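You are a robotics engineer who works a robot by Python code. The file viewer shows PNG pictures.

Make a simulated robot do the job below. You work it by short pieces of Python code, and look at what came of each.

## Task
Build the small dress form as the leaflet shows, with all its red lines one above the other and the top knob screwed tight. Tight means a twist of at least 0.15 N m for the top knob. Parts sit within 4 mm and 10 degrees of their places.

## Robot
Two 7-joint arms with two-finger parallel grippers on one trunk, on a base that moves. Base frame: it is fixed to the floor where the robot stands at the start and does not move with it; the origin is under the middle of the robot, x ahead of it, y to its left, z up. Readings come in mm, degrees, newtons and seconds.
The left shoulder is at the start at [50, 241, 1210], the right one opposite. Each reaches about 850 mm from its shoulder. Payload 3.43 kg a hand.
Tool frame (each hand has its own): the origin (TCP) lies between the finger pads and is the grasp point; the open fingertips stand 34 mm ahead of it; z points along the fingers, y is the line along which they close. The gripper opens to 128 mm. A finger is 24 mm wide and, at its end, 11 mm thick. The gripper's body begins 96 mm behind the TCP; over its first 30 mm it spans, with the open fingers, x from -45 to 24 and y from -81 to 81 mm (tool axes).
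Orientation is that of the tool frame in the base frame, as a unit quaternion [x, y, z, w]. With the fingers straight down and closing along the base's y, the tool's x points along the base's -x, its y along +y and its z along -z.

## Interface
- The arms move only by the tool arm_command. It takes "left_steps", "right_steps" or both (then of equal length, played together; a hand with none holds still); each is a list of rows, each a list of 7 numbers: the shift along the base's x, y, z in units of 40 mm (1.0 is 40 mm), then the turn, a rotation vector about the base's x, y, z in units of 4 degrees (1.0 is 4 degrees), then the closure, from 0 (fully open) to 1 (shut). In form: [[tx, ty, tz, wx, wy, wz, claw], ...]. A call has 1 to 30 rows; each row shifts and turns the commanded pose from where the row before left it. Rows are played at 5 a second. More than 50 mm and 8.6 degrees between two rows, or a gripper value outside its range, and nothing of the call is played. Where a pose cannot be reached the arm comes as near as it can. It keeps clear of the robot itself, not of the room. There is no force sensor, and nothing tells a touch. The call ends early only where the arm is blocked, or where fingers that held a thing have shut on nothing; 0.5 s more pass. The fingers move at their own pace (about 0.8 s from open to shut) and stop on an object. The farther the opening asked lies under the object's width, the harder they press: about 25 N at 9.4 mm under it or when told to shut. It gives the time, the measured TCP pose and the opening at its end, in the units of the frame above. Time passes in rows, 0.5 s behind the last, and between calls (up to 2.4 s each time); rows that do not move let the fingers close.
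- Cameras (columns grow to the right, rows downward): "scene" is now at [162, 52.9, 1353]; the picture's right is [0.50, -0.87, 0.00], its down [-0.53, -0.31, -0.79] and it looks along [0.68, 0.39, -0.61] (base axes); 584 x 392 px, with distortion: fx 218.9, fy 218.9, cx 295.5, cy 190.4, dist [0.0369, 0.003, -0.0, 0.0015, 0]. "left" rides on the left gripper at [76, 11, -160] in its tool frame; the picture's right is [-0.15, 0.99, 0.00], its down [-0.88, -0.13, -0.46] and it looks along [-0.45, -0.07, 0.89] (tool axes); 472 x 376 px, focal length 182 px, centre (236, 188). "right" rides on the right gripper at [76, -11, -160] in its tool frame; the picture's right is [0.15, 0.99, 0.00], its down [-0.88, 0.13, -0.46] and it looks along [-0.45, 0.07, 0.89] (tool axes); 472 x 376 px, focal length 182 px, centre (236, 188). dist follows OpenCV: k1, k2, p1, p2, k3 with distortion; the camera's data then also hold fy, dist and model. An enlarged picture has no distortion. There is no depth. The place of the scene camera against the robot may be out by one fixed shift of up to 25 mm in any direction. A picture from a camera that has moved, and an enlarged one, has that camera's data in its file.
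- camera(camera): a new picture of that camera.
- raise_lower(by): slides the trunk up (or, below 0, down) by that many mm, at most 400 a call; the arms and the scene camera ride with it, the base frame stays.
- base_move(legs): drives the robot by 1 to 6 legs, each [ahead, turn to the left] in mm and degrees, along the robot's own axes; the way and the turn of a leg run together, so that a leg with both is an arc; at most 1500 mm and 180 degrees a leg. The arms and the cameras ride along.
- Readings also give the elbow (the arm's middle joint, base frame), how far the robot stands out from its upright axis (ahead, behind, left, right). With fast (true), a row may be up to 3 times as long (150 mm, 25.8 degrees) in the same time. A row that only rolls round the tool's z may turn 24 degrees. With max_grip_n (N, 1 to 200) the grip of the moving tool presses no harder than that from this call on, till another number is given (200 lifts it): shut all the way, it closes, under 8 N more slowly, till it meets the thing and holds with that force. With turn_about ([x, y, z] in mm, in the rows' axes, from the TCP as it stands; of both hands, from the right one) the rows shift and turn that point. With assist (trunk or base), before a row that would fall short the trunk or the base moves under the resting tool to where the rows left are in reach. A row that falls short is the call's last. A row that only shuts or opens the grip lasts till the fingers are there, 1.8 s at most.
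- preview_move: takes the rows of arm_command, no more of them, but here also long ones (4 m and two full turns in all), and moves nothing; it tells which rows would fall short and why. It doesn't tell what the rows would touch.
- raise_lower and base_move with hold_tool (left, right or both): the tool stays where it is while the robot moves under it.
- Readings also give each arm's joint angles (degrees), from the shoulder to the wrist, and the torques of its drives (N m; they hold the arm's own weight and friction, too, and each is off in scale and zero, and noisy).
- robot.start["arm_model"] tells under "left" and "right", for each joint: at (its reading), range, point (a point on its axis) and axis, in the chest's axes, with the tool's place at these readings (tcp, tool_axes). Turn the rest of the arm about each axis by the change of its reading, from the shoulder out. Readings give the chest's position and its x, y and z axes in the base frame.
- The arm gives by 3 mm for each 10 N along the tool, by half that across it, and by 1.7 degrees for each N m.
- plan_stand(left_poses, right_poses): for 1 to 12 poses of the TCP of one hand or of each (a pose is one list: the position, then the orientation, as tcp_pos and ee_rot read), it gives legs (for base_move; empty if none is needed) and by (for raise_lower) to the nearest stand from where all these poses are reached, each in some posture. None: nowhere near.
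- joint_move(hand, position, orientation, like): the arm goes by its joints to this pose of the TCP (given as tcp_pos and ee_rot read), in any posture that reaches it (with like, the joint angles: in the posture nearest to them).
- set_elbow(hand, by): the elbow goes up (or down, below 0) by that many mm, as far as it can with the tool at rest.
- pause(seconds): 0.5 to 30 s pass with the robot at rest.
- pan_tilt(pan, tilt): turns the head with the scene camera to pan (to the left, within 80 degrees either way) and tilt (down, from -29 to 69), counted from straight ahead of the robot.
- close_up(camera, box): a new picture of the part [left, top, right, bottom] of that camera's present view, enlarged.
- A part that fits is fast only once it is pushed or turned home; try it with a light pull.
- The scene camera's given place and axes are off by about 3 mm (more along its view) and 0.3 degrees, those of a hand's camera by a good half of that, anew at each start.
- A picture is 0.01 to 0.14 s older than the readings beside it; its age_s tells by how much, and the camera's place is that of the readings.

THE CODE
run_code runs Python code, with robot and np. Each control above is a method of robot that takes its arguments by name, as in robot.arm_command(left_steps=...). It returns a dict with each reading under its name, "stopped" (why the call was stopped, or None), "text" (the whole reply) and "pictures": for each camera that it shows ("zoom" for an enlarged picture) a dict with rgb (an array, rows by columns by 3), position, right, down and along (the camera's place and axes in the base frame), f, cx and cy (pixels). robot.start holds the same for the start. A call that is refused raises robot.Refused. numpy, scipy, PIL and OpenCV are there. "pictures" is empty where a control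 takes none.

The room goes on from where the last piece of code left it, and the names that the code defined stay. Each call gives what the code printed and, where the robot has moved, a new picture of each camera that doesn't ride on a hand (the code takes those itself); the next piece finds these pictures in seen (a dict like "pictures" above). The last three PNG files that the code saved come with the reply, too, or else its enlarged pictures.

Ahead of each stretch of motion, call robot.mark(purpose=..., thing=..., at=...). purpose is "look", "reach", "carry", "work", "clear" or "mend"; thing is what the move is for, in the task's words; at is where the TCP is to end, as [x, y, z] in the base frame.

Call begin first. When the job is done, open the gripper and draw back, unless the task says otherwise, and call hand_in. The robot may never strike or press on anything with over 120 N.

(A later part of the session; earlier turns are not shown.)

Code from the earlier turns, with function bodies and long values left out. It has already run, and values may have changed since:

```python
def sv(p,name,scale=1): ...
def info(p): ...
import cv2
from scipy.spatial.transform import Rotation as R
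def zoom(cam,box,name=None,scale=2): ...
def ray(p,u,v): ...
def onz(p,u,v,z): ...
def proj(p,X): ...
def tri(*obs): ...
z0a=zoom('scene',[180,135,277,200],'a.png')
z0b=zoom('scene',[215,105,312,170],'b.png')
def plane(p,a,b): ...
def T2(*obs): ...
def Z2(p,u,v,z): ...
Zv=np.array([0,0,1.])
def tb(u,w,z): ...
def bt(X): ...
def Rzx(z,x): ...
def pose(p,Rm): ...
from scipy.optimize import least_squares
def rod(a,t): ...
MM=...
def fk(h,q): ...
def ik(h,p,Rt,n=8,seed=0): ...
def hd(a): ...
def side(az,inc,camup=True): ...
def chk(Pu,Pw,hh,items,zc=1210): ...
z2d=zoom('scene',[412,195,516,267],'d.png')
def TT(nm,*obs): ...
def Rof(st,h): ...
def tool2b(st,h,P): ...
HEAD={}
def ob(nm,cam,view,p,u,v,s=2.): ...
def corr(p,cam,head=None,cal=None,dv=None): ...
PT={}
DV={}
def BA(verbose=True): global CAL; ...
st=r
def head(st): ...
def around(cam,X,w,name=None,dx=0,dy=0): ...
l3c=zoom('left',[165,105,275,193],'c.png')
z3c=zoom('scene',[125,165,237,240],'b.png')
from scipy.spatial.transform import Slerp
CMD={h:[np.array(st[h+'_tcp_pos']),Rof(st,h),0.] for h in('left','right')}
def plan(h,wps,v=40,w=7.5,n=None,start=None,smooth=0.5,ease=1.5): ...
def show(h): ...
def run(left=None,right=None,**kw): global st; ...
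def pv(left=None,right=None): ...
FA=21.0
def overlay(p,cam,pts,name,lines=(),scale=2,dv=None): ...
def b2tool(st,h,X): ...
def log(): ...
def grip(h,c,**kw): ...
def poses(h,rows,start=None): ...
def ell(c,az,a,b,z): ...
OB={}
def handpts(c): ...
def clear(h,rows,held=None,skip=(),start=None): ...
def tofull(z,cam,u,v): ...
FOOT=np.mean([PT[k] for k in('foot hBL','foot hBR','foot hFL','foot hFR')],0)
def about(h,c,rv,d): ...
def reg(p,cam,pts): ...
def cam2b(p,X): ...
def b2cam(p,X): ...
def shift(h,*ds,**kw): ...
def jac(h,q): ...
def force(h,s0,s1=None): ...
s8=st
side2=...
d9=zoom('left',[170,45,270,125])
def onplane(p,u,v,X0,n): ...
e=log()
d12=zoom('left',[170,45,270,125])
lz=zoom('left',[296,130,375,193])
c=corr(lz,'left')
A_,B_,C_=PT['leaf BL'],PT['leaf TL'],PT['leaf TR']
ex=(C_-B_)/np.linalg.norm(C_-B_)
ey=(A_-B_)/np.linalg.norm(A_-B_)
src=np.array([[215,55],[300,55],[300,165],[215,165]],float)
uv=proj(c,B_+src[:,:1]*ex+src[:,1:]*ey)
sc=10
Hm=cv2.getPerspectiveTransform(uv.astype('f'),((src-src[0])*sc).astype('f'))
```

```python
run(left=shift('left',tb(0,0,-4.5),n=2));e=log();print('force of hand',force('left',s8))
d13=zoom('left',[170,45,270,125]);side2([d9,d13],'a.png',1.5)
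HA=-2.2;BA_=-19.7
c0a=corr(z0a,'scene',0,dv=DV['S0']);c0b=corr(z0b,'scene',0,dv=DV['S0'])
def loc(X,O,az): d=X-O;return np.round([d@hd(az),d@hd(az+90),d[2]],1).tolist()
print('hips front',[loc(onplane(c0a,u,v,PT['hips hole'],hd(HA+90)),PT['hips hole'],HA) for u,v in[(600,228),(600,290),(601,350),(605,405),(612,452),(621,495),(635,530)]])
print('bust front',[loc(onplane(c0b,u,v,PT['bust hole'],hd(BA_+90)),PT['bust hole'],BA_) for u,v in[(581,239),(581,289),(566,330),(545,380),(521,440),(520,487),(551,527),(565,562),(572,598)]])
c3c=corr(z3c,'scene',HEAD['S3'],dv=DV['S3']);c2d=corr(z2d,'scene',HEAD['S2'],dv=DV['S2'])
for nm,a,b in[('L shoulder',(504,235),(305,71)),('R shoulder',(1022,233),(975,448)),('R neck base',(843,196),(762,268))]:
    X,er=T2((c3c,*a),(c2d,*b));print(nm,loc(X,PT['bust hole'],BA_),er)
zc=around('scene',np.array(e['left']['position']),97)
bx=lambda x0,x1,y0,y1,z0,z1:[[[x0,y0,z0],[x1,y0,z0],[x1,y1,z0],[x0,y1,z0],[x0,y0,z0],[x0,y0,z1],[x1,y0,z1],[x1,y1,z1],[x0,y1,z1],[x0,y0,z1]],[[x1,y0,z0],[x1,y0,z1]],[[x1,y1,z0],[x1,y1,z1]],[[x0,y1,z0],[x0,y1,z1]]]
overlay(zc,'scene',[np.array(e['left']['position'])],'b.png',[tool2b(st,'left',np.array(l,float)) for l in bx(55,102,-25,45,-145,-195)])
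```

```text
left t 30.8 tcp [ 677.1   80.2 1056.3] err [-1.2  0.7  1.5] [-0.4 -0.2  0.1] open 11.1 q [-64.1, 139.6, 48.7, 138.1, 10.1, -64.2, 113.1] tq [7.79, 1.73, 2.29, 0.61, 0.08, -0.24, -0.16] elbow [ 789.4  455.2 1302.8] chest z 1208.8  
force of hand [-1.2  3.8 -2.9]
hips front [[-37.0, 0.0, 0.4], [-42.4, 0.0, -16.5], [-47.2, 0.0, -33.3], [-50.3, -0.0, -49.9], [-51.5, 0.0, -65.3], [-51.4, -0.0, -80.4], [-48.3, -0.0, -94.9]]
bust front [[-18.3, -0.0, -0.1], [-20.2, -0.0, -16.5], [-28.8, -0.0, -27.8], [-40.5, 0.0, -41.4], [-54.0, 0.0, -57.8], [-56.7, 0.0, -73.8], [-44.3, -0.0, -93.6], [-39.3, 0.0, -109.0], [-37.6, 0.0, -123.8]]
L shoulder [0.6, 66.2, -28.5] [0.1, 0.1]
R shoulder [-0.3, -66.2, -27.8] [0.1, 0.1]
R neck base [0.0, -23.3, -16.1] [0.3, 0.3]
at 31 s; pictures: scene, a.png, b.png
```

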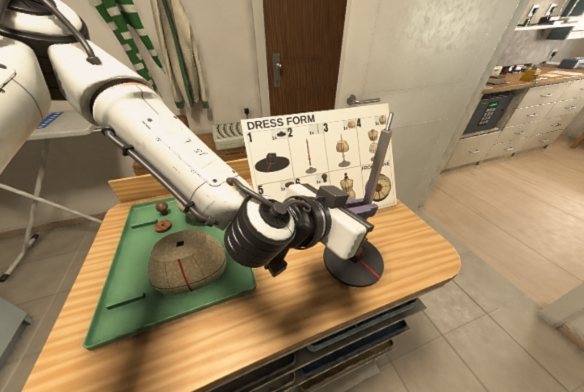

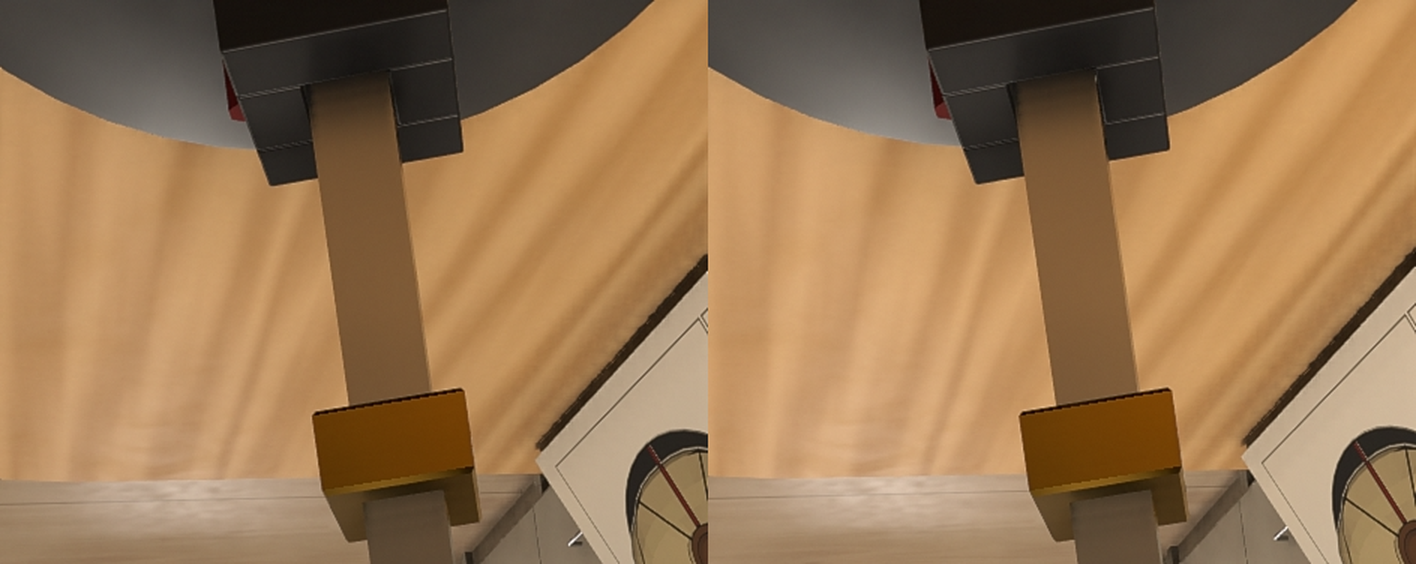

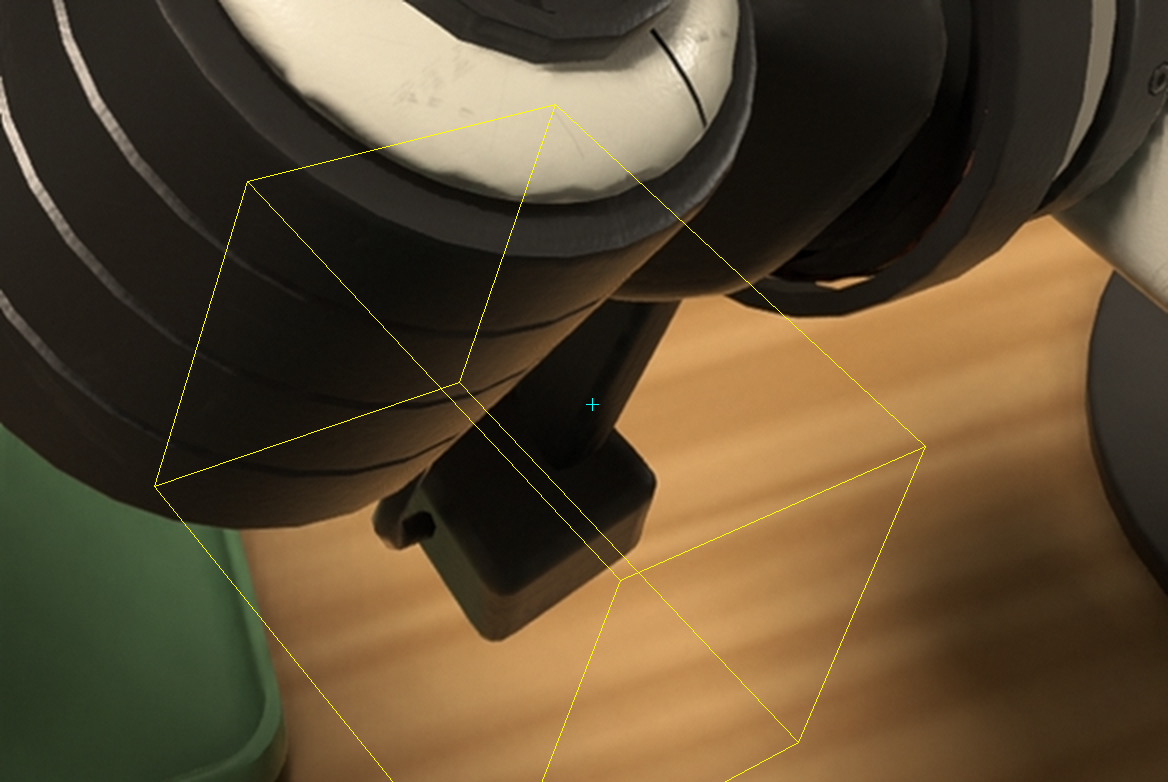

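```python
def handpts(c):
    o=(1-c)*64
    f=[[x,s*(o+y),z] for x in(-12,12) for s in(-1,1) for y in(0,11) for z in(34,22,10,-5,-20,-40,-60,-80)]
    b=[[x,y,z] for x in(-45,-10,24) for y in np.linspace(-81,81,9) for z in(-96,-126,-150)]
    cam=[[x,y,z] for x in(60,98) for y in(-8,30) for z in(-155,-195)]
    wr=[[55*np.cos(t),55*np.sin(t),z] for t in np.arange(0,6.28,.78) for z in(-170,-236,-280)]
    return np.array(f),np.array(b+cam+wr)
OB['pole']=np.array([FOOT+Zv*z for z in np.linspace(0,305,80)])
Rh=side(HA-90,30,False);zh=Rh.as_matrix()[:,2]
HH=np.mean([PT[k] for k in('hh BL','hh BR','hh FL','hh FR')],0)
Ch=HH+3.7*hd(HA)-66.5*Zv;Gh=Ch-20*zh
p0=CMD['left'][0];sl=Slerp([0,1],R.concatenate([CMD['left'][1],Rh]))
s0=[p0+1.5*Zv,CMD['left'][1],0.4]
pl=plan('left',[(p0+tb(0,40,22),None,0.),(tb(770,260,1085),sl(.5),0),(tb(790,440,1050),Rh,0),(Gh+tb(1,35,75),Rh,0)],start=s0,v=44)
rows=[[0,0,1.5/40,0,0,0,.4],[0,0,0,0,0,0,.4]]+pl[0]
pv(rows);clear('left',pl[0],start=s0)
b=plan('left',[(Gh,None,None)],start=pl[1],n=2);clear('left',b[0],start=pl[1])
Rhp=side(FA-90,30,False);zhp=Rhp.as_matrix()[:,2]
def hipsTCP(bottom): return bottom+3.7*hd(FA)+28*Zv-20*zhp
STUD=FOOT+305*Zv
c=plan('left',[(Gh+tb(0,0,120),None,None),(tb(770,300,1290),None,None),(hipsTCP(STUD+12*Zv),Rhp,None)],start=b[1],n=7,ease=0)
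d=plan('left',[(hipsTCP(FOOT+59*Zv),None,None)],start=c[1],n=5,ease=0)
pv(pl[0]+b[0]+c[0]+d[0])
```

```text
14 rows: left hand would fall short: row 4, 5, 6, 7, 8, 9, 10, 11, 12, 13 (row 4: joint 4 at its end (1 is at the shoulder); short by 18.0 mm and 0.0 degrees; another posture of the arm reaches the last pose; with assist the robot looks for a place from which the rows are in reach)
{'hips': [23, 89], 'bust': [75, 141], 'leaf': [63, 153], 'foot': [112, 182], 'knob': [147, 171], 'pole': [39, 92], 'minz': [968, 988]}
{'hips': [4, 42], 'bust': [51, 111], 'leaf': [151, 248], 'foot': [272, 385], 'knob': [132, 130], 'pole': [342, 438], 'minz': [893, 913]}
26 rows: left hand would fall short: row 2, 3, 4, 5, 6, 7, 8, 9, 10, 11, 12, 13, 14, 15, 16, 17, 18, 19 (row 2: joint 4 at its end (1 is at the shoulder); short by 18.0 mm and 0.0 degrees; another posture of the arm reaches the last pose; with assist the robot looks for a place from which the rows are in reach)
at 31 s; pictures: scene
```

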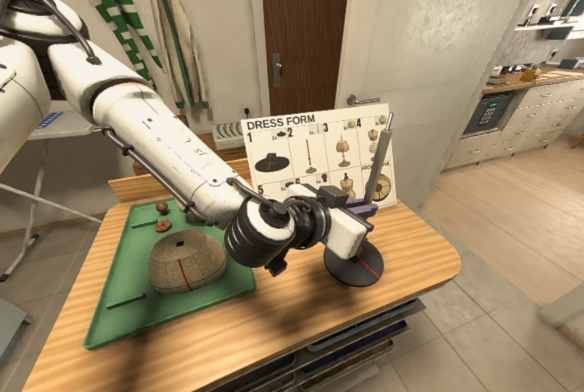

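```python
def shoulder(h): return np.array(st['chest position'])+np.array(st['chest axes']).T@np.array([50,241 if h=='left' else -241,0])
def wd(h,rows,start=None): return [round(np.linalg.norm(p+q.apply([0,0,-236])-shoulder(h))) for p,q,c in poses(h,rows,start)[2::3]]
for q4 in(144,140,130,60,20):
    _,_,pp=fk('left',[0,60,0,q4,0,0,0]);print(q4,np.linalg.norm(pp[5]-pp[1]))
print(bt(shoulder('left')))
pl=plan('left',[(p0+tb(14,32,14),sl(.8),0.),(tb(750,200,1075),Rh,0),(tb(790,340,1070),Rh,0),(tb(790,440,1045),Rh,0),(Gh+tb(1,35,75),Rh,0)],start=s0,v=44)
print(wd('left',pl[0],s0))
rows=[[0,0,1.5/40,0,0,0,.4],[0,0,0,0,0,0,.4]]+pl[0]
pv(rows);clear('left',pl[0],start=s0)
b=plan('left',[(Gh,None,None)],start=pl[1],n=2)
c=plan('left',[(Gh+tb(0,0,120),None,None),(tb(780,280,1290),None,None),(hipsTCP(STUD+12*Zv),Rhp,None)],start=b[1],n=7,ease=0)
d=plan('left',[(hipsTCP(FOOT+59*Zv),None,None)],start=c[1],n=5,ease=0)
print(wd('left',c[0]+d[0],b[1]))
pv(pl[0]+b[0]+c[0]+d[0])
```

```text
144 226.80855862450755
140 246.465011690758
130 294.25287103558816
60 548.3345734566855
20 607.6945253782583
[ 499.5  508.7 1208.8]
[254, 254, 261, 265, 268, 277, 278, 283, 294, 305, 317, 331, 345, 351]
16 rows: every row is in reach
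{'hips': [23, 89], 'bust': [75, 124], 'leaf': [57, 109], 'foot': [109, 180], 'knob': [147, 171], 'pole': [37, 89], 'minz': [968, 988]}
[331, 308, 306, 330, 327, 303, 324, 297, 276, 265, 263, 271]
28 rows: every row is in reach
at 31 s; pictures: scene
```

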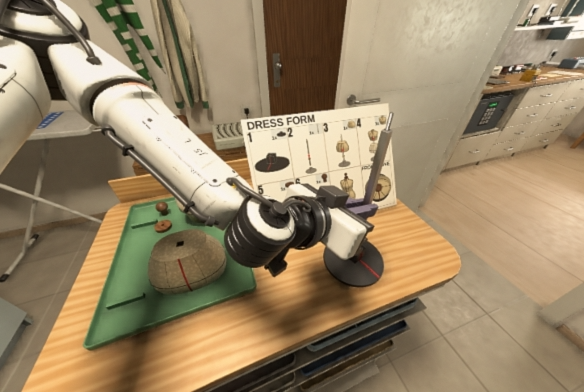

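```python
robot.mark(purpose='clear',thing='pole',at=p0.round(1).tolist())
grip('left',0.55)
pl=plan('left',[(p0+tb(14,32,14),sl(.8),0.),(tb(750,200,1075),Rh,0),(tb(790,340,1070),Rh,0),(tb(790,440,1045),Rh,0),(Gh+tb(1,35,75),Rh,0)],v=44)
robot.mark(purpose='reach',thing='hips',at=Gh.round(1).tolist())
run(left=pl);e=log();sv(e['left'],'a.png',2)
z14=around('scene',STUD-20*Zv,97);overlay(z14,'scene',[STUD],'b.png')
z14b=around('scene',FOOT+25*Zv,97);overlay(z14b,'scene',[PT['foot FL'],PT['foot red end']],'c.png')
```

```text
left t 32.2 tcp [ 677.    81.9 1053.3] err [-1.3  2.4 -1.5] [0.1 0.1 0.1] open 57.1 q [-64.2, 139.4, 48.5, 138.1, 10.2, -63.8, 113.1] tq [10.21, 1.1, 4.47, -0.32, -0.83, -0.47, -0.15] elbow [ 790.6  456.3 1305. ] chest z 1208.7  
left t 35.5 tcp [785.5 468.7 995.1] err [-1.2 -0.1 -0.5] [-0.3 -0.1  0.5] open 128.0 q [47.0, 128.6, -96.2, 117.5, 8.5, 47.4, 51.2] tq [-2.1, 8.27, 3.72, -0.26, 0.51, 0.42, -0.18] elbow [ 613.9  773.3 1331.7] chest z 1211.5
at 35 s; pictures: scene, a.png, b.png, c.png
```

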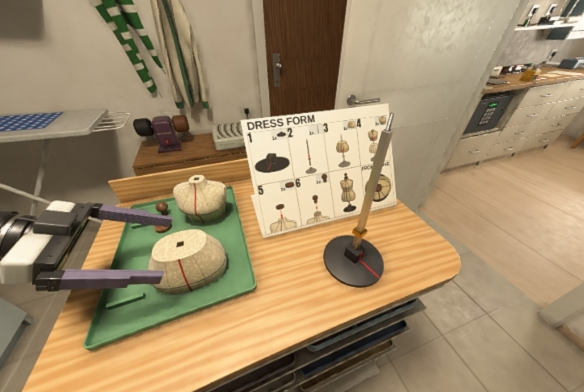

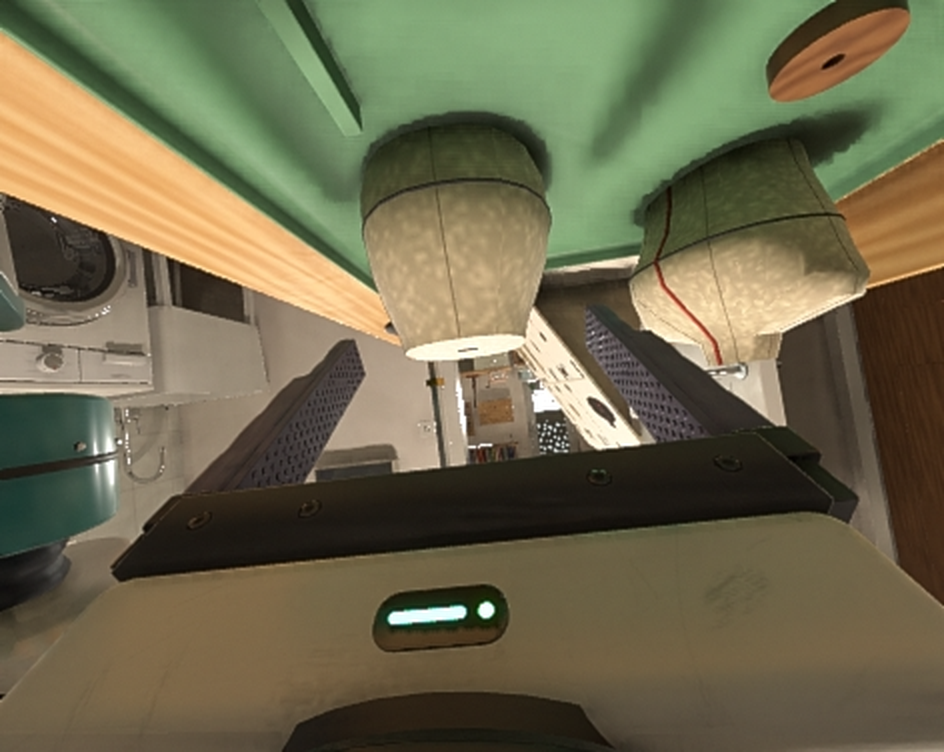

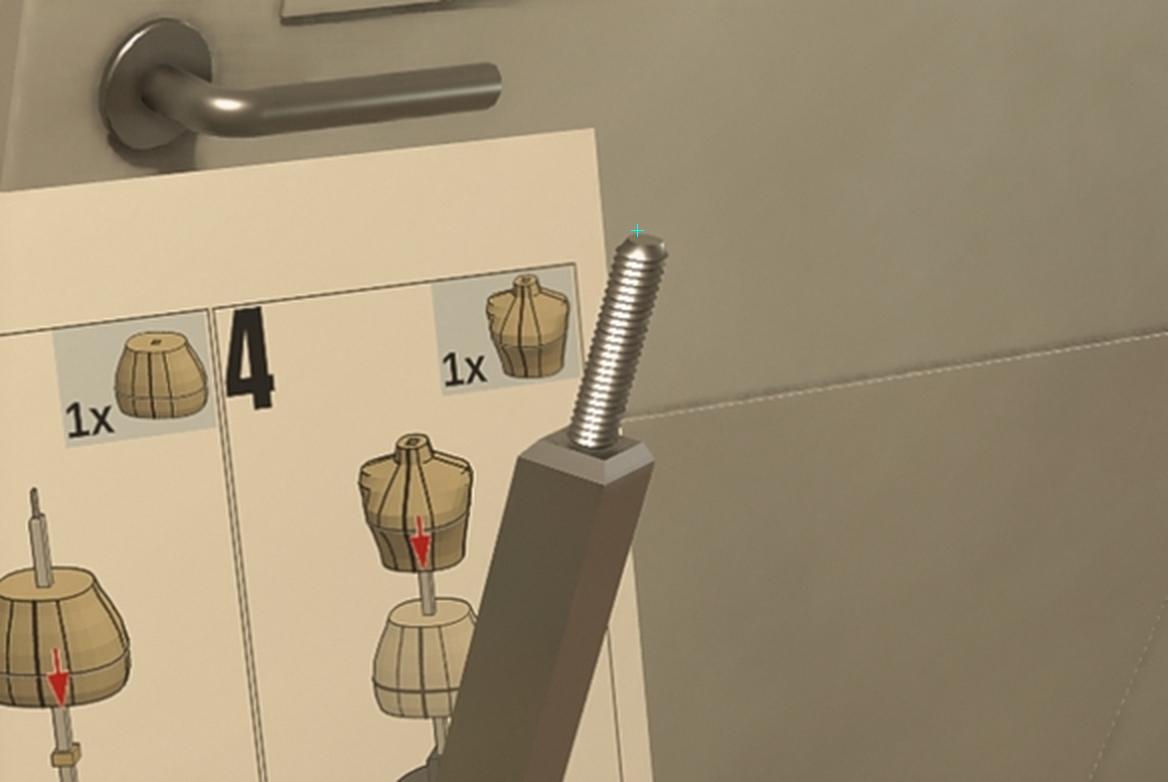

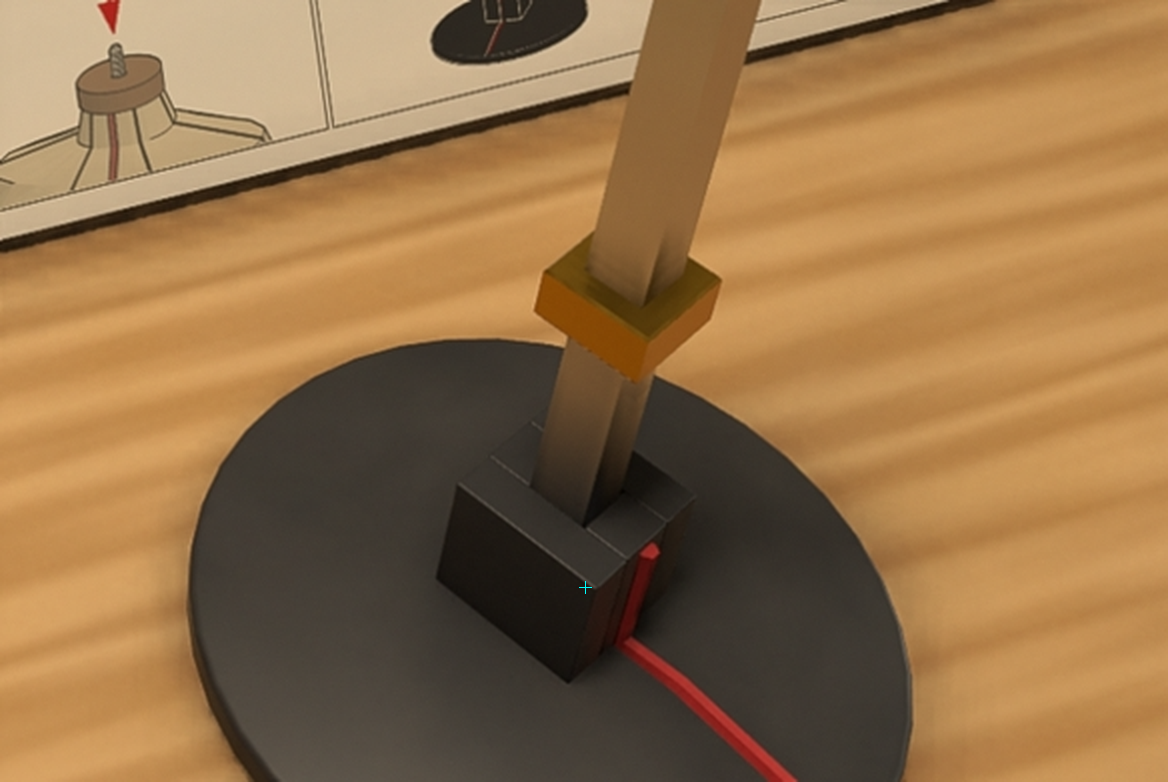

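```python
st14=st;HEAD['S14']=head(st)
l14=zoom('left',[145,50,315,185]);overlay(l14,'left',[HH,HH-51*hd(HA)-66*Zv,HH+58.5*hd(HA)-66*Zv],'a.png')
l14b=zoom('left',[290,58,455,190]);overlay(l14b,'left',[PT['bust hole'],PT['bust red ring']],'b.png')
l14c=zoom('left',[180,172,259,235]);overlay(l14c,'left',[FOOT+Zv*z for z in(30,59,100,150,200)],'c.png')
```

```text
at 35 s; pictures: a.png, b.png, c.png
```

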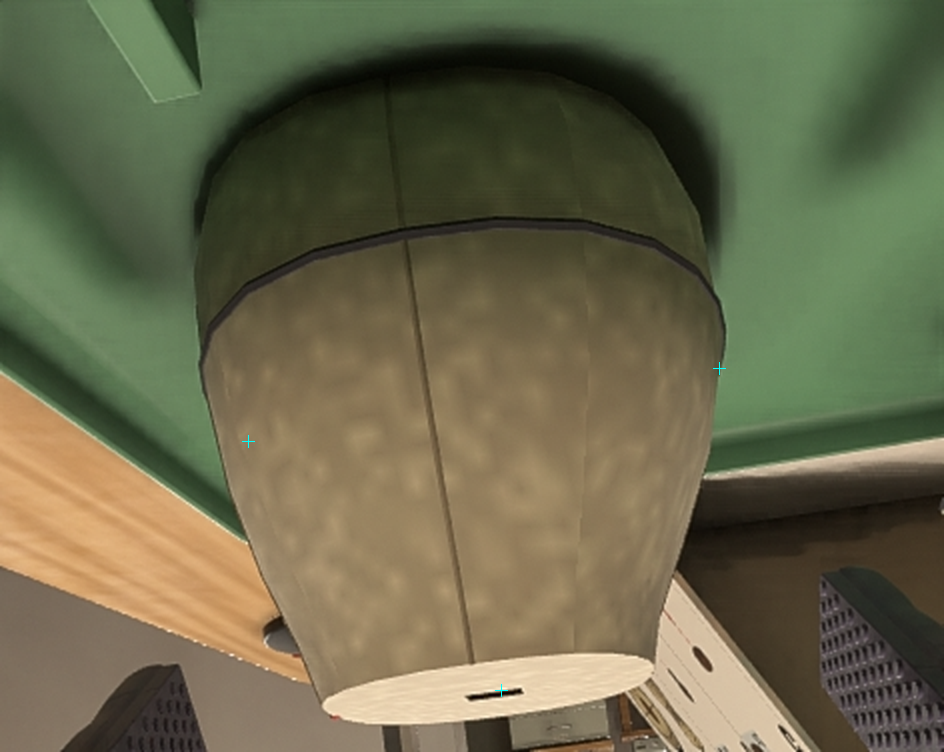

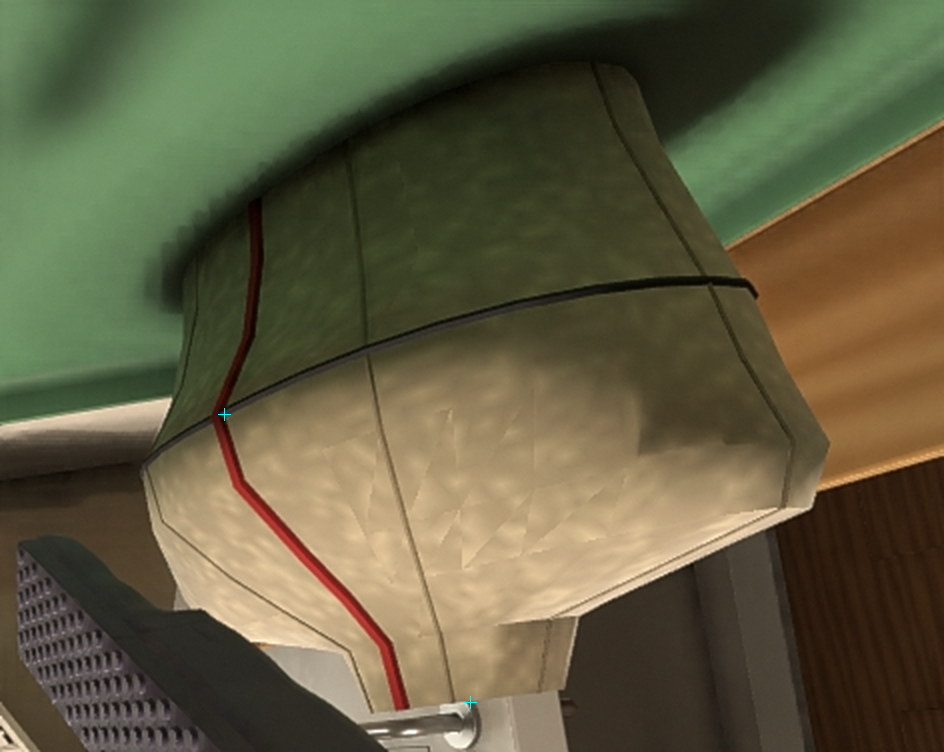

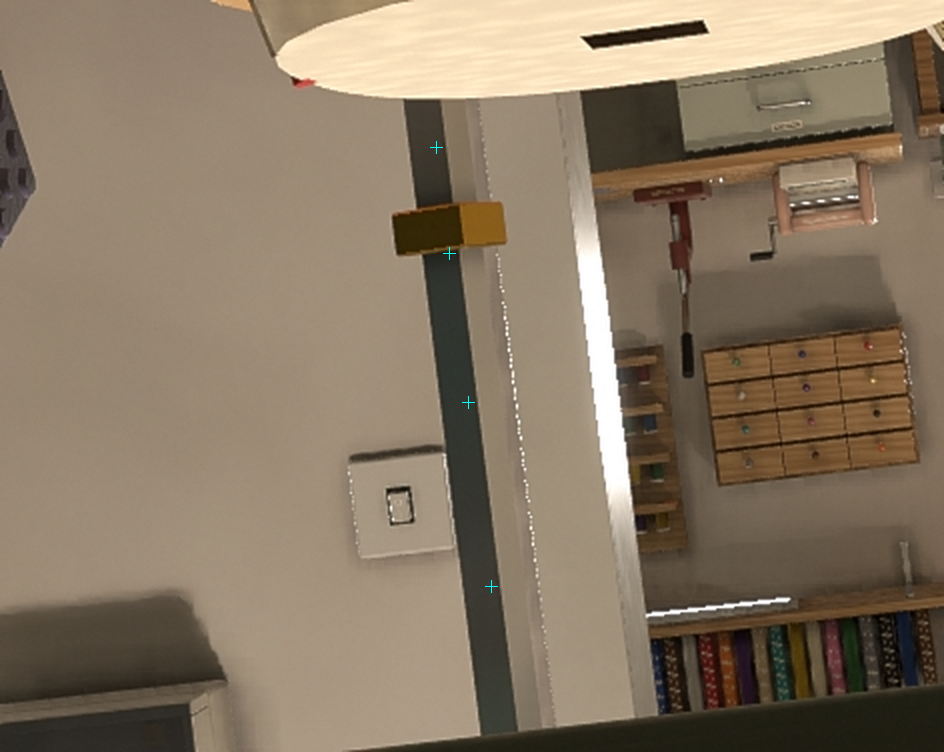

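```python
c=reg(l14,'left',[(HH,(494,695)),('hips red top',(335,716))])
print([loc(Z2(c,u,v,912),HH,HA) for u,v in[(201,365),(208,328),(247,287),(315,252),(405,233),(500,222),(587,224),(657,243),(700,273),(720,305),(726,335)]])
c3=corr(l3c,'left',dv=DV['L3'])
print([loc(Z2(c3,u,v,912),HH,HA) for u,v in[(186,425),(210,350),(250,268),(331,153),(376,106),(432,72),(504,55),(577,66),(638,103),(695,150),(738,208),(756,272),(756,330),(744,394),(715,460),(655,550),(610,603)]])
c=corr(l14,'left')
print('hole in tool',b2tool(st,'left',onplane(c,494,695,HH,hd(HA+90))))
for i,uv in[(0,(820,576)),(2,(180,664))]: print('tip',b2tool(st,'left',onplane(c,*uv,tool2b(st,'left',[0,0,34]),zh)))
```

```text
reg left [-6.8  3.1] [0.4 1.5]
[[-45.5, 41.6, -65.1], [-39.4, 54.4, -65.1], [-28.8, 65.3, -65.1], [-15.4, 71.9, -65.1], [-0.6, 72.9, -65.1], [14.6, 71.7, -65.1], [28.6, 67.2, -65.1], [40.7, 58.2, -65.1], [49.6, 45.9, -65.1], [55.2, 32.6, -65.1], [58.5, 19.1, -65.1]]
[[-47.7, -39.3, -65.1], [-51.1, -20.8, -65.1], [-51.9, 0.3, -65.1], [-48.8, 31.1, -65.1], [-45.5, 44.5, -65.1], [-39.0, 56.7, -65.1], [-28.2, 67.7, -65.1], [-14.6, 74.3, -65.1], [0.1, 75.3, -65.1], [15.3, 74.2, -65.1], [29.8, 69.7, -65.1], [41.1, 60.7, -65.1], [48.5, 50.5, -65.1], [54.8, 37.2, -65.1], [58.3, 20.8, -65.1], [59.3, -5.2, -65.1], [57.9, -22.6, -65.1]]
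hole in tool [-10.99701728  -4.37160864  53.74795041]
tip [12.57350251 63.78729698 34.47959971]
tip [ 13.42204744 -64.6065597   33.39940137]
at 35 s; pictures: none, as the robot has not moved
```

```python
run(left=plan('left',[(Gh,None,None)],v=30))
l15=zoom('left',[130,90,350,265])
grip('left',1.0);e=log();st16=st
l16=zoom('left',[130,90,350,265],'b.png');side2([l15,l16],'a.png',1.5)
z16=around('scene',HH-40*Zv,130,'c.png')
```

```text
left t 37.0 tcp [784.4 435.7 919.7] err [-1.3  1.9 -0.9] [ 0.1 -0.2  0.2] open 128.0 q [52.4, 115.4, -106.3, 114.7, 12.8, 37.5, 41.4] tq [0.12, 7.5, 3.46, 0.96, 0.5, 0.49, -0.16] elbow [ 662.5  767.8 1275.2] chest z 1211.5  
left t 38.2 tcp [784.5 435.5 919.8] err [-1.2  1.7 -0.8] [ 0.1 -0.2  0.2] open 109.5 q [52.4, 115.4, -106.3, 114.7, 12.9, 37.4, 41.3] tq [0.21, 7.64, 3.32, 0.66, 0.5, 0.7, -0.2] elbow [ 662.5  767.8 1275.2] chest z 1211.5
at 38 s; pictures: scene, b.png, a.png, c.png
```

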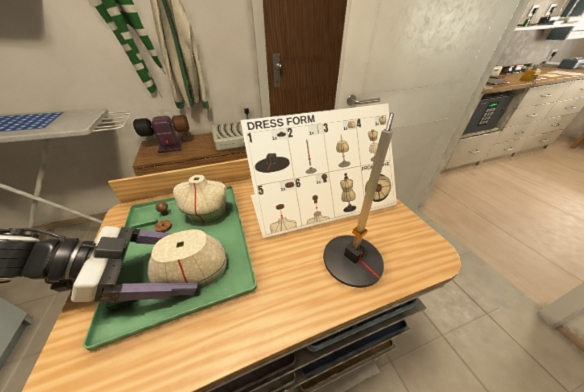

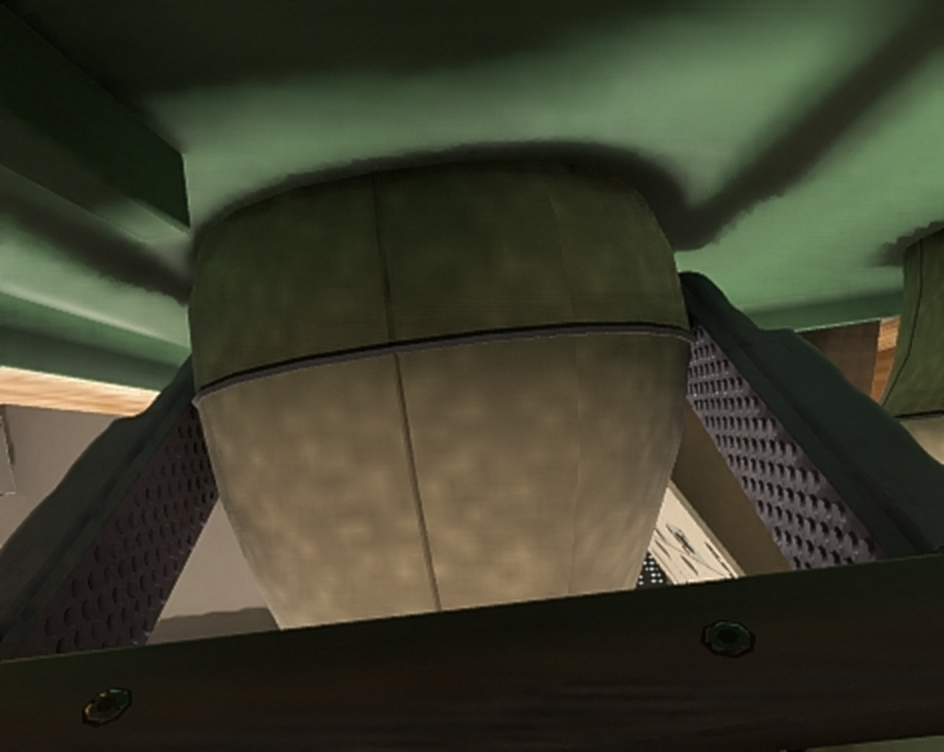

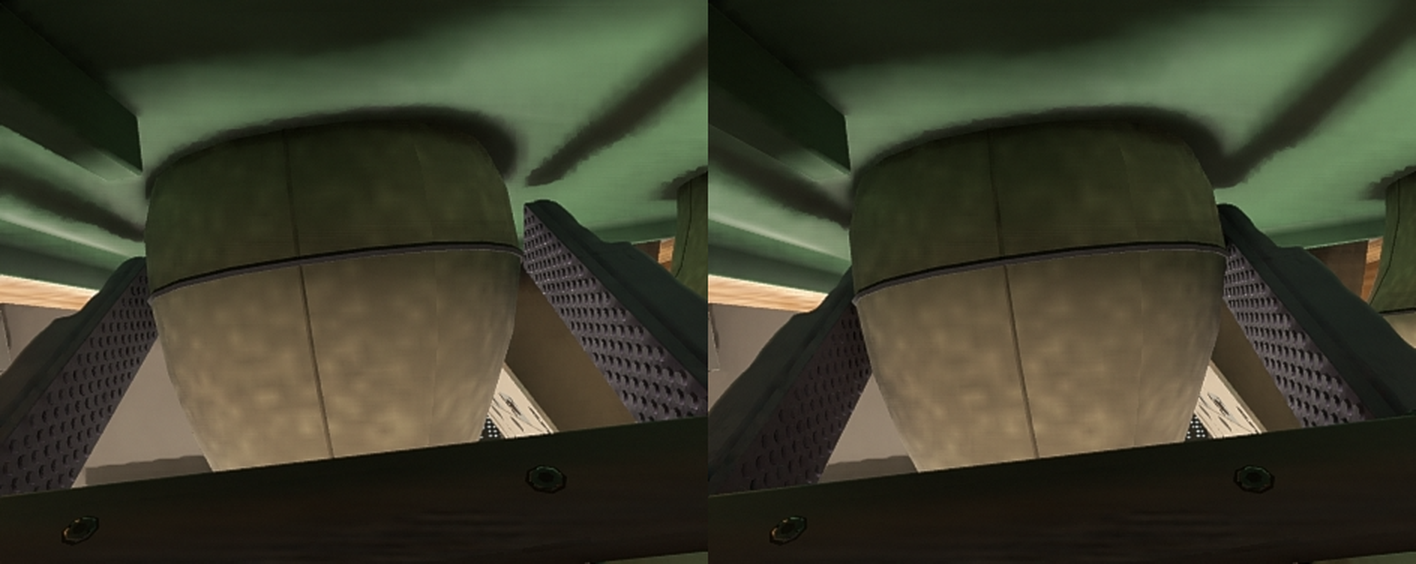

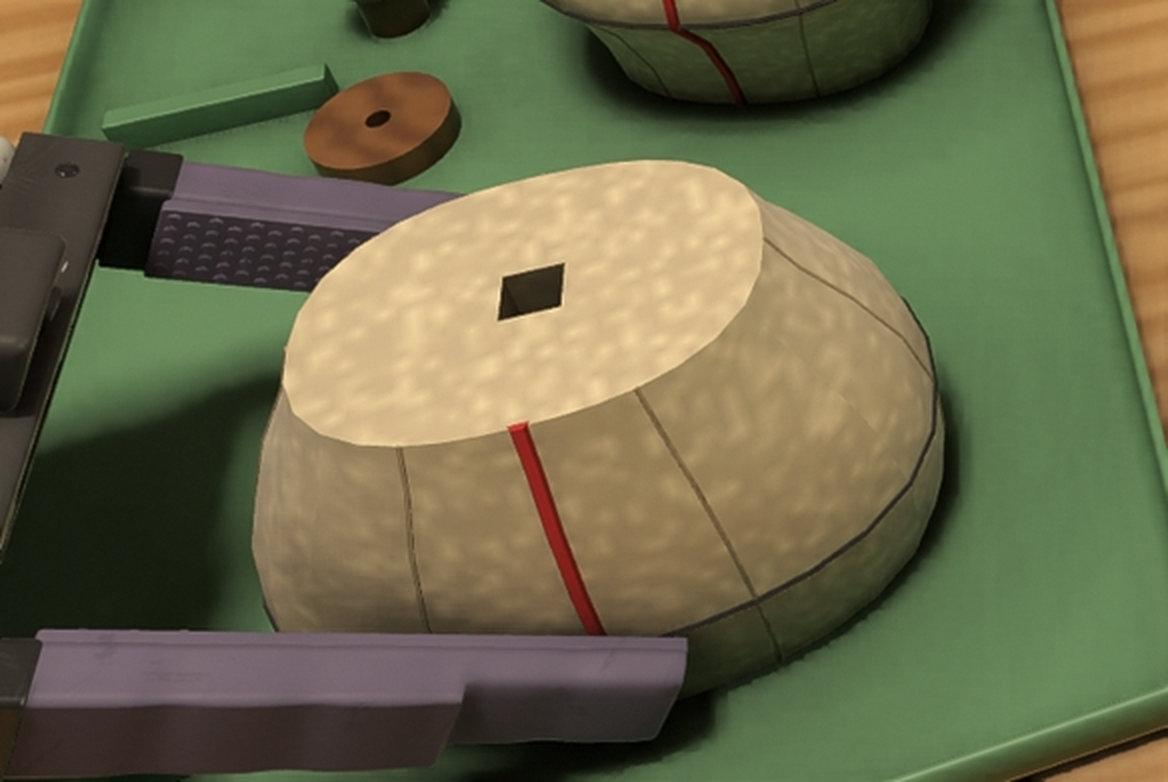

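```python
STUD=FOOT+304*Zv
robot.mark(purpose='carry',thing='hips',at=hipsTCP(FOOT+59*Zv).round(1).tolist())
Hhips=b2tool(st,'left',OB['hips'][::7]);hipsOB=OB.pop('hips')
run(left=shift('left',tb(0,0,60),v=35));e=log()
l17=zoom('left',[130,90,350,265]);side2([l16,l17],'a.png',1.5);print(force('left',st16))
pl=plan('left',[(Gh+tb(0,-10,140),None,None),(tb(785,290,1280),None,None),(hipsTCP(STUD+30*Zv)+tb(25,50,0),Slerp([0,1],R.concatenate([Rh,Rhp]))(.8),None),(hipsTCP(STUD+22*Zv),Rhp,None)],v=42)
pv(pl[0]);clear('left',pl[0],Hhips);print(wd('left',pl[0]))
```

```text
left t 39.6 tcp [784.9 435.1 979. ] err [-0.8  1.3 -1.6] [ 0.  -0.   0.1] open 89.2 q [46.2, 124.1, -94.2, 120.1, 9.8, 40.1, 50.9] tq [-1.02, 8.53, 4.36, 0.43, 0.49, 0.48, -0.09] elbow [ 636.2  768.5 1318.4] chest z 1211.5 STOP stopped in row 4 (left hand): the held thing left the tool; the commanded pose is now the measured one
time_s: 39.6
left_tcp_pos: [669.0, 598.2, 979.0]
left_ee_rot: [0.553, 0.667, -0.319, 0.385]
left_opening: 89.2
left_joint angles: [46.2, 124.1, -94.2, 120.1, 9.8, 40.1, 50.9]
left_joint torques: [-1.02, 8.53, 4.36, 0.43, 0.49, 0.48, -0.09]
left_elbow: [450.1, 890.3, 1318.4]
right_tcp_pos: [279.5, 69.5, 1154.1]
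right_ee_rot: [0.322, 0.947, 0.0, 0.0]
right_opening: 127.8
right_joint angles: [112.1, 61.2, -74.7, 126.6, -59.2, 110.0, -107.5]
right_joint torques: [5.3, -2.93, 4.23, -2.45, 0.27, -0.14, -0.02]
right_elbow: [45.0, -74.9, 1276.1]
left joints allow a turn about the tool's z of: [280.0, -160.0]
trunk travel left (down, up): [-382.0, 19.0]
robot x, y, heading: [186.1, 447.6, -37.6]
stands out: [352.0, 280.0, 603.0, 567.0]
chest position: [188.3, 445.6, 1211.5]
chest axes: [[0.7935, -0.6086, -0.0001], [0.6086, 0.7935, 0.0], [0.0001, 0.0, 1.0]]
head pan, tilt: [29.9, 37.9]
stopped in row 4 (left hand): the held thing left the tool; the commanded pose is now the measured one
[1.  0.7 0.5]
16 rows: left hand would fall short: row 13, 14, 15, 16 (row 13: joint 2, 7 at its end (1 is at the shoulder); short by 10.0 mm and 1.0 degrees; another posture of the arm reaches the last pose; with assist the robot looks for a place from which the rows are in reach)
{'bust': [118, 134, 77], 'leaf': [167, 226, 116], 'foot': [292, 401, 234], 'knob': [208, 156, 173], 'pole': [32, 142, 25], 'minz': [958, 978, 946]}
[336, 325, 316, 309, 306, 308, 315, 327, 340, 331, 315, 306, 306, 312, 322, 327]
at 40 s; pictures: scene, a.png
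```

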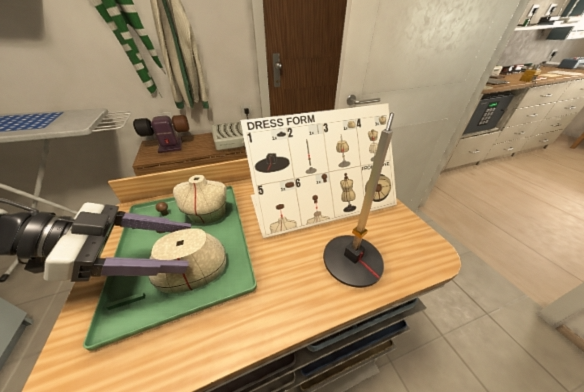

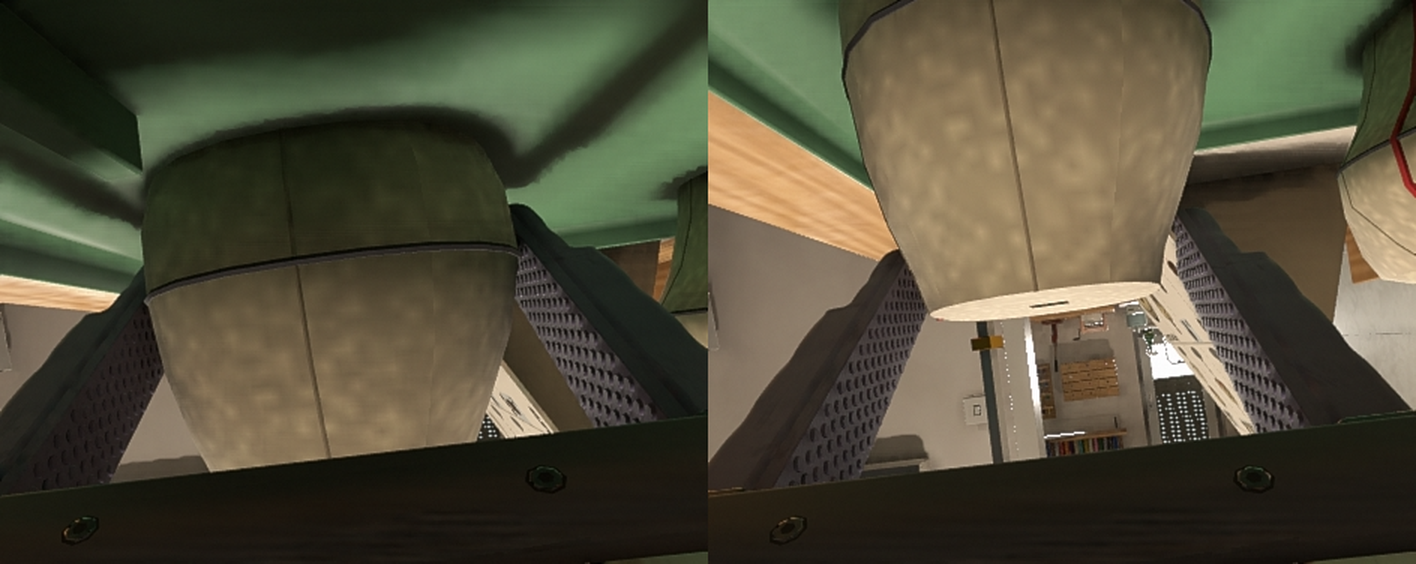

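```python
CMD['left']=[np.array(st['left_tcp_pos']),Rof(st,'left'),1.0]
st17=st
z17=around('scene',HH-40*Zv,130,'a.png')
print(info(z16),info(z17))
side2([z16,z17],'b.png')
print(zoom('left',[130,90,350,265]).keys())
```

```text
{'position': [349.5, 390.2, 1353.2], 'right': [-0.132, -0.9913, 0.0], 'down': [-0.6086, 0.081, -0.7893], 'along': [0.7824, -0.1042, -0.614], 'f': 992.2, 'cx': 783.9, 'cy': -95.9, 'age_s': 0.017} {'position': [349.6, 390.1, 1353.2], 'right': [-0.132, -0.9912, 0.0], 'down': [-0.6088, 0.0811, -0.7892], 'along': [0.7823, -0.1042, -0.6141], 'f': 992.2, 'cx': 783.9, 'cy': -95.9, 'age_s': 0.028}
dict_keys(['position', 'right', 'down', 'along', 'f', 'cx', 'cy', 'age_s', 'rgb'])
at 40 s; pictures: a.png, b.png
```

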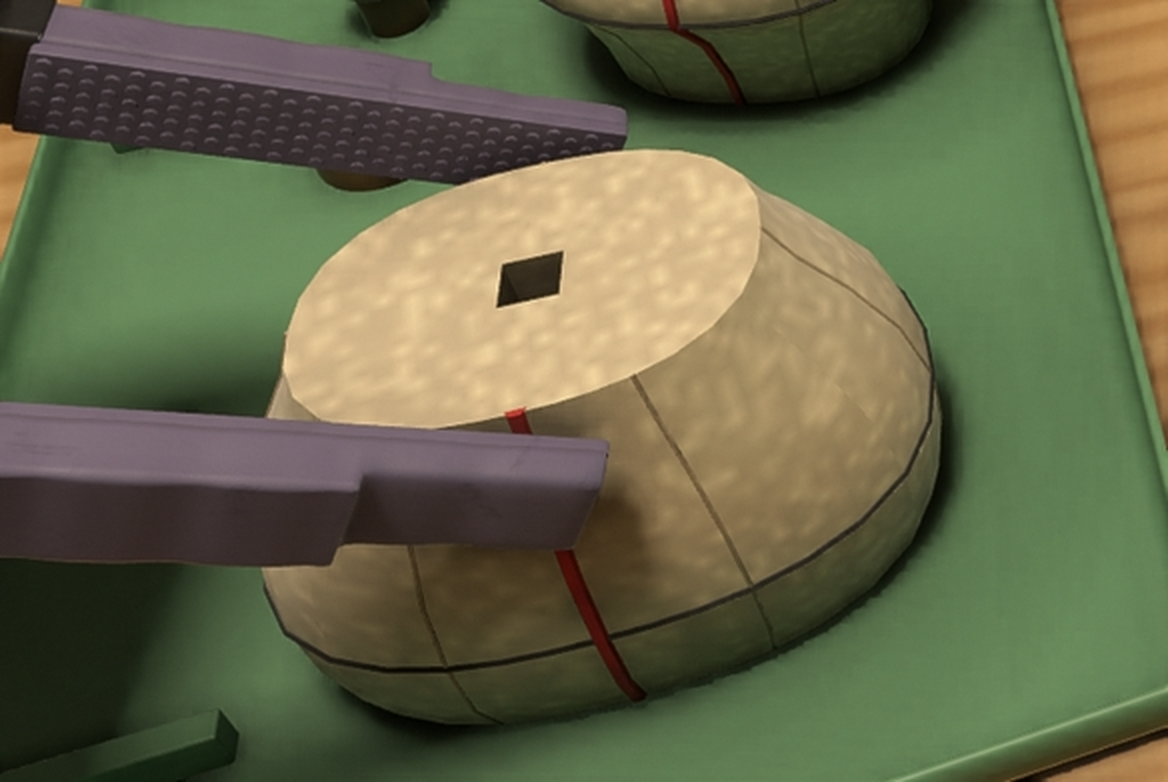

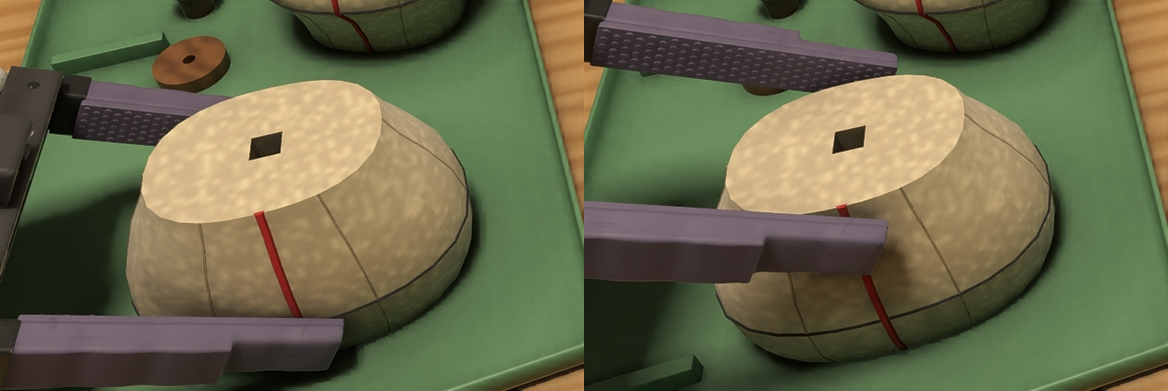

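```python
def tochest(p,Rm,dz=0):
    Rc=np.array(st['chest axes']).T;return Rc.T@(p-np.array(st['chest position'])-dz*Zv),Rc.T@Rm.as_matrix()
def swivel(h,q):
    _,_,pp=fk(h,q);S,E,Wr=pp[1],pp[3],pp[5];n=(Wr-S)/np.linalg.norm(Wr-S);d=-Zv+n*n[2];d/=np.linalg.norm(d);o=np.cross(n,d)*(1 if h=='left' else -1)
    return np.degrees(np.arctan2((E-S)@o,(E-S)@d))
def iks(h,p,Rt,sw,q0):
    def f(q):
        x,Rm,_=fk(h,q);return np.r_[x-p,300*R.from_matrix(Rm@Rt.T).as_rotvec(),2*(swivel(h,q)-sw)]
    s=least_squares(f,np.array(q0,float),method='lm',max_nfev=400);return s.x,np.linalg.norm(s.fun)
def manifold(nm,p,Rm,sws=(20,40,60,80,100,120),h='left',dz=0):
    pc,Rc=tochest(p,Rm,dz);lo,hi=MM[h]['rng'].T;print(nm)
    for sw in sws:
        best=None
        for q0 in([30,50,-40,110,30,-60,20],[80,60,-80,90,60,-70,0],[0,70,0,80,90,-70,-60]):
            q,er=iks(h,pc,Rc,sw,q0);q=(q+180)%360-180
            if er<1 and q[3]>0:
                m=np.minimum(q-lo,hi-q)[:4].min()
                if best is None or m>best[0]: best=(m,q)
        if best is None: print('  ',sw,None);continue
        q=best[1]
        if q[5]>0: q[4]+=180;q[5]*=-1;q[6]+=180
        q=(q+180)%360-180;print('  ',sw,np.round(q).astype(int).tolist(),'margin',round(np.minimum(q-lo,hi-q).min()))
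print('now',swivel('left',st['left_joint angles']),'at pole',swivel('left',s8['left_joint angles']))
manifold('hips pick',Gh,Rh);manifold('mid',tb(785,290,1280),Rh);manifold('hips hi',hipsTCP(STUD+22*Zv),Rhp);manifold('hips lo',hipsTCP(FOOT+59*Zv),Rhp)
```

```text
now 134.07906049179067 at pole 118.1495945630216
hips pick
   20 [-14, 12, 65, 114, 85, -109, -69] margin 6
   40 [-29, 19, 58, 114, 96, -92, -69] margin 23
   60 [-44, 29, 53, 114, 106, -75, -72] margin 22
   80 [-60, 39, 50, 114, 120, -59, -79] margin 6
   100 [103, 130, -128, 114, 139, -46, -93] margin 17
   120 [79, 121, -120, 114, 166, -38, -115] margin -2
mid
   20 [45, 57, 22, 118, 100, -103, 2] margin 12
   40 [28, 73, 27, 118, 110, -86, -3] margin 26
   60 [130, 96, -87, 118, 121, -70, -11] margin 26
   80 [57, 108, -26, 118, 137, -57, -23] margin 26
   100 [41, 123, -22, 118, 158, -47, -42] margin 6
   120 [31, 139, -25, 118, -175, -45, -66] margin -11
hips hi
   20 [70, 3, -16, 123, 26, -125, 22] margin -10
   40 [76, 19, -27, 123, 44, -115, 39] margin 0
   60 [87, 33, -42, 123, 57, -101, 51] margin 14
   80 [104, 43, -63, 123, 66, -86, 60] margin 21
   100 [128, 47, -91, 123, 74, -69, 66] margin 21
   120 [152, 43, -118, 123, 81, -51, 70] margin 18
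hips lo
   20 [15, 15, -25, 135, 8, -83, 17] margin 9
   40 [25, 30, -37, 135, 12, -79, 36] margin 9
   60 [42, 43, -55, 135, 15, -75, 54] margin 9
   80 [66, 50, -81, 135, 16, -70, 73] margin 9
   100 [94, 48, -111, 135, 16, -65, 93] margin 9
   120 [115, 38, -134, 135, 13, -60, 113] margin 9
at 40 s; pictures: none, as the robot has not moved
```

```python
robot.mark(purpose='mend',thing='hips',at=(Ch-8*zh).round(1).tolist())
grip('left',0.0);e=log()
z18=around('scene',HH-40*Zv,130,'a.png');print(force('left',st17))
l18=zoom('left',[130,90,350,265]);side2([l17,l18],'b.png',1.5)
```

```text
left t 40.4 tcp [784.9 435.1 979.1] err [0.  0.  0.1] [ 0.1 -0.1  0. ] open 127.9 q [46.1, 124.1, -94.1, 120.1, 9.8, 40.1, 50.9] tq [-1.22, 8.49, 3.83, 0.09, 0.5, 0.46, -0.12] elbow [ 636.2  768.5 1318.4] chest z 1211.5  
[-0.2  0.9 -0.2]
at 40 s; pictures: scene, a.png, b.png
```

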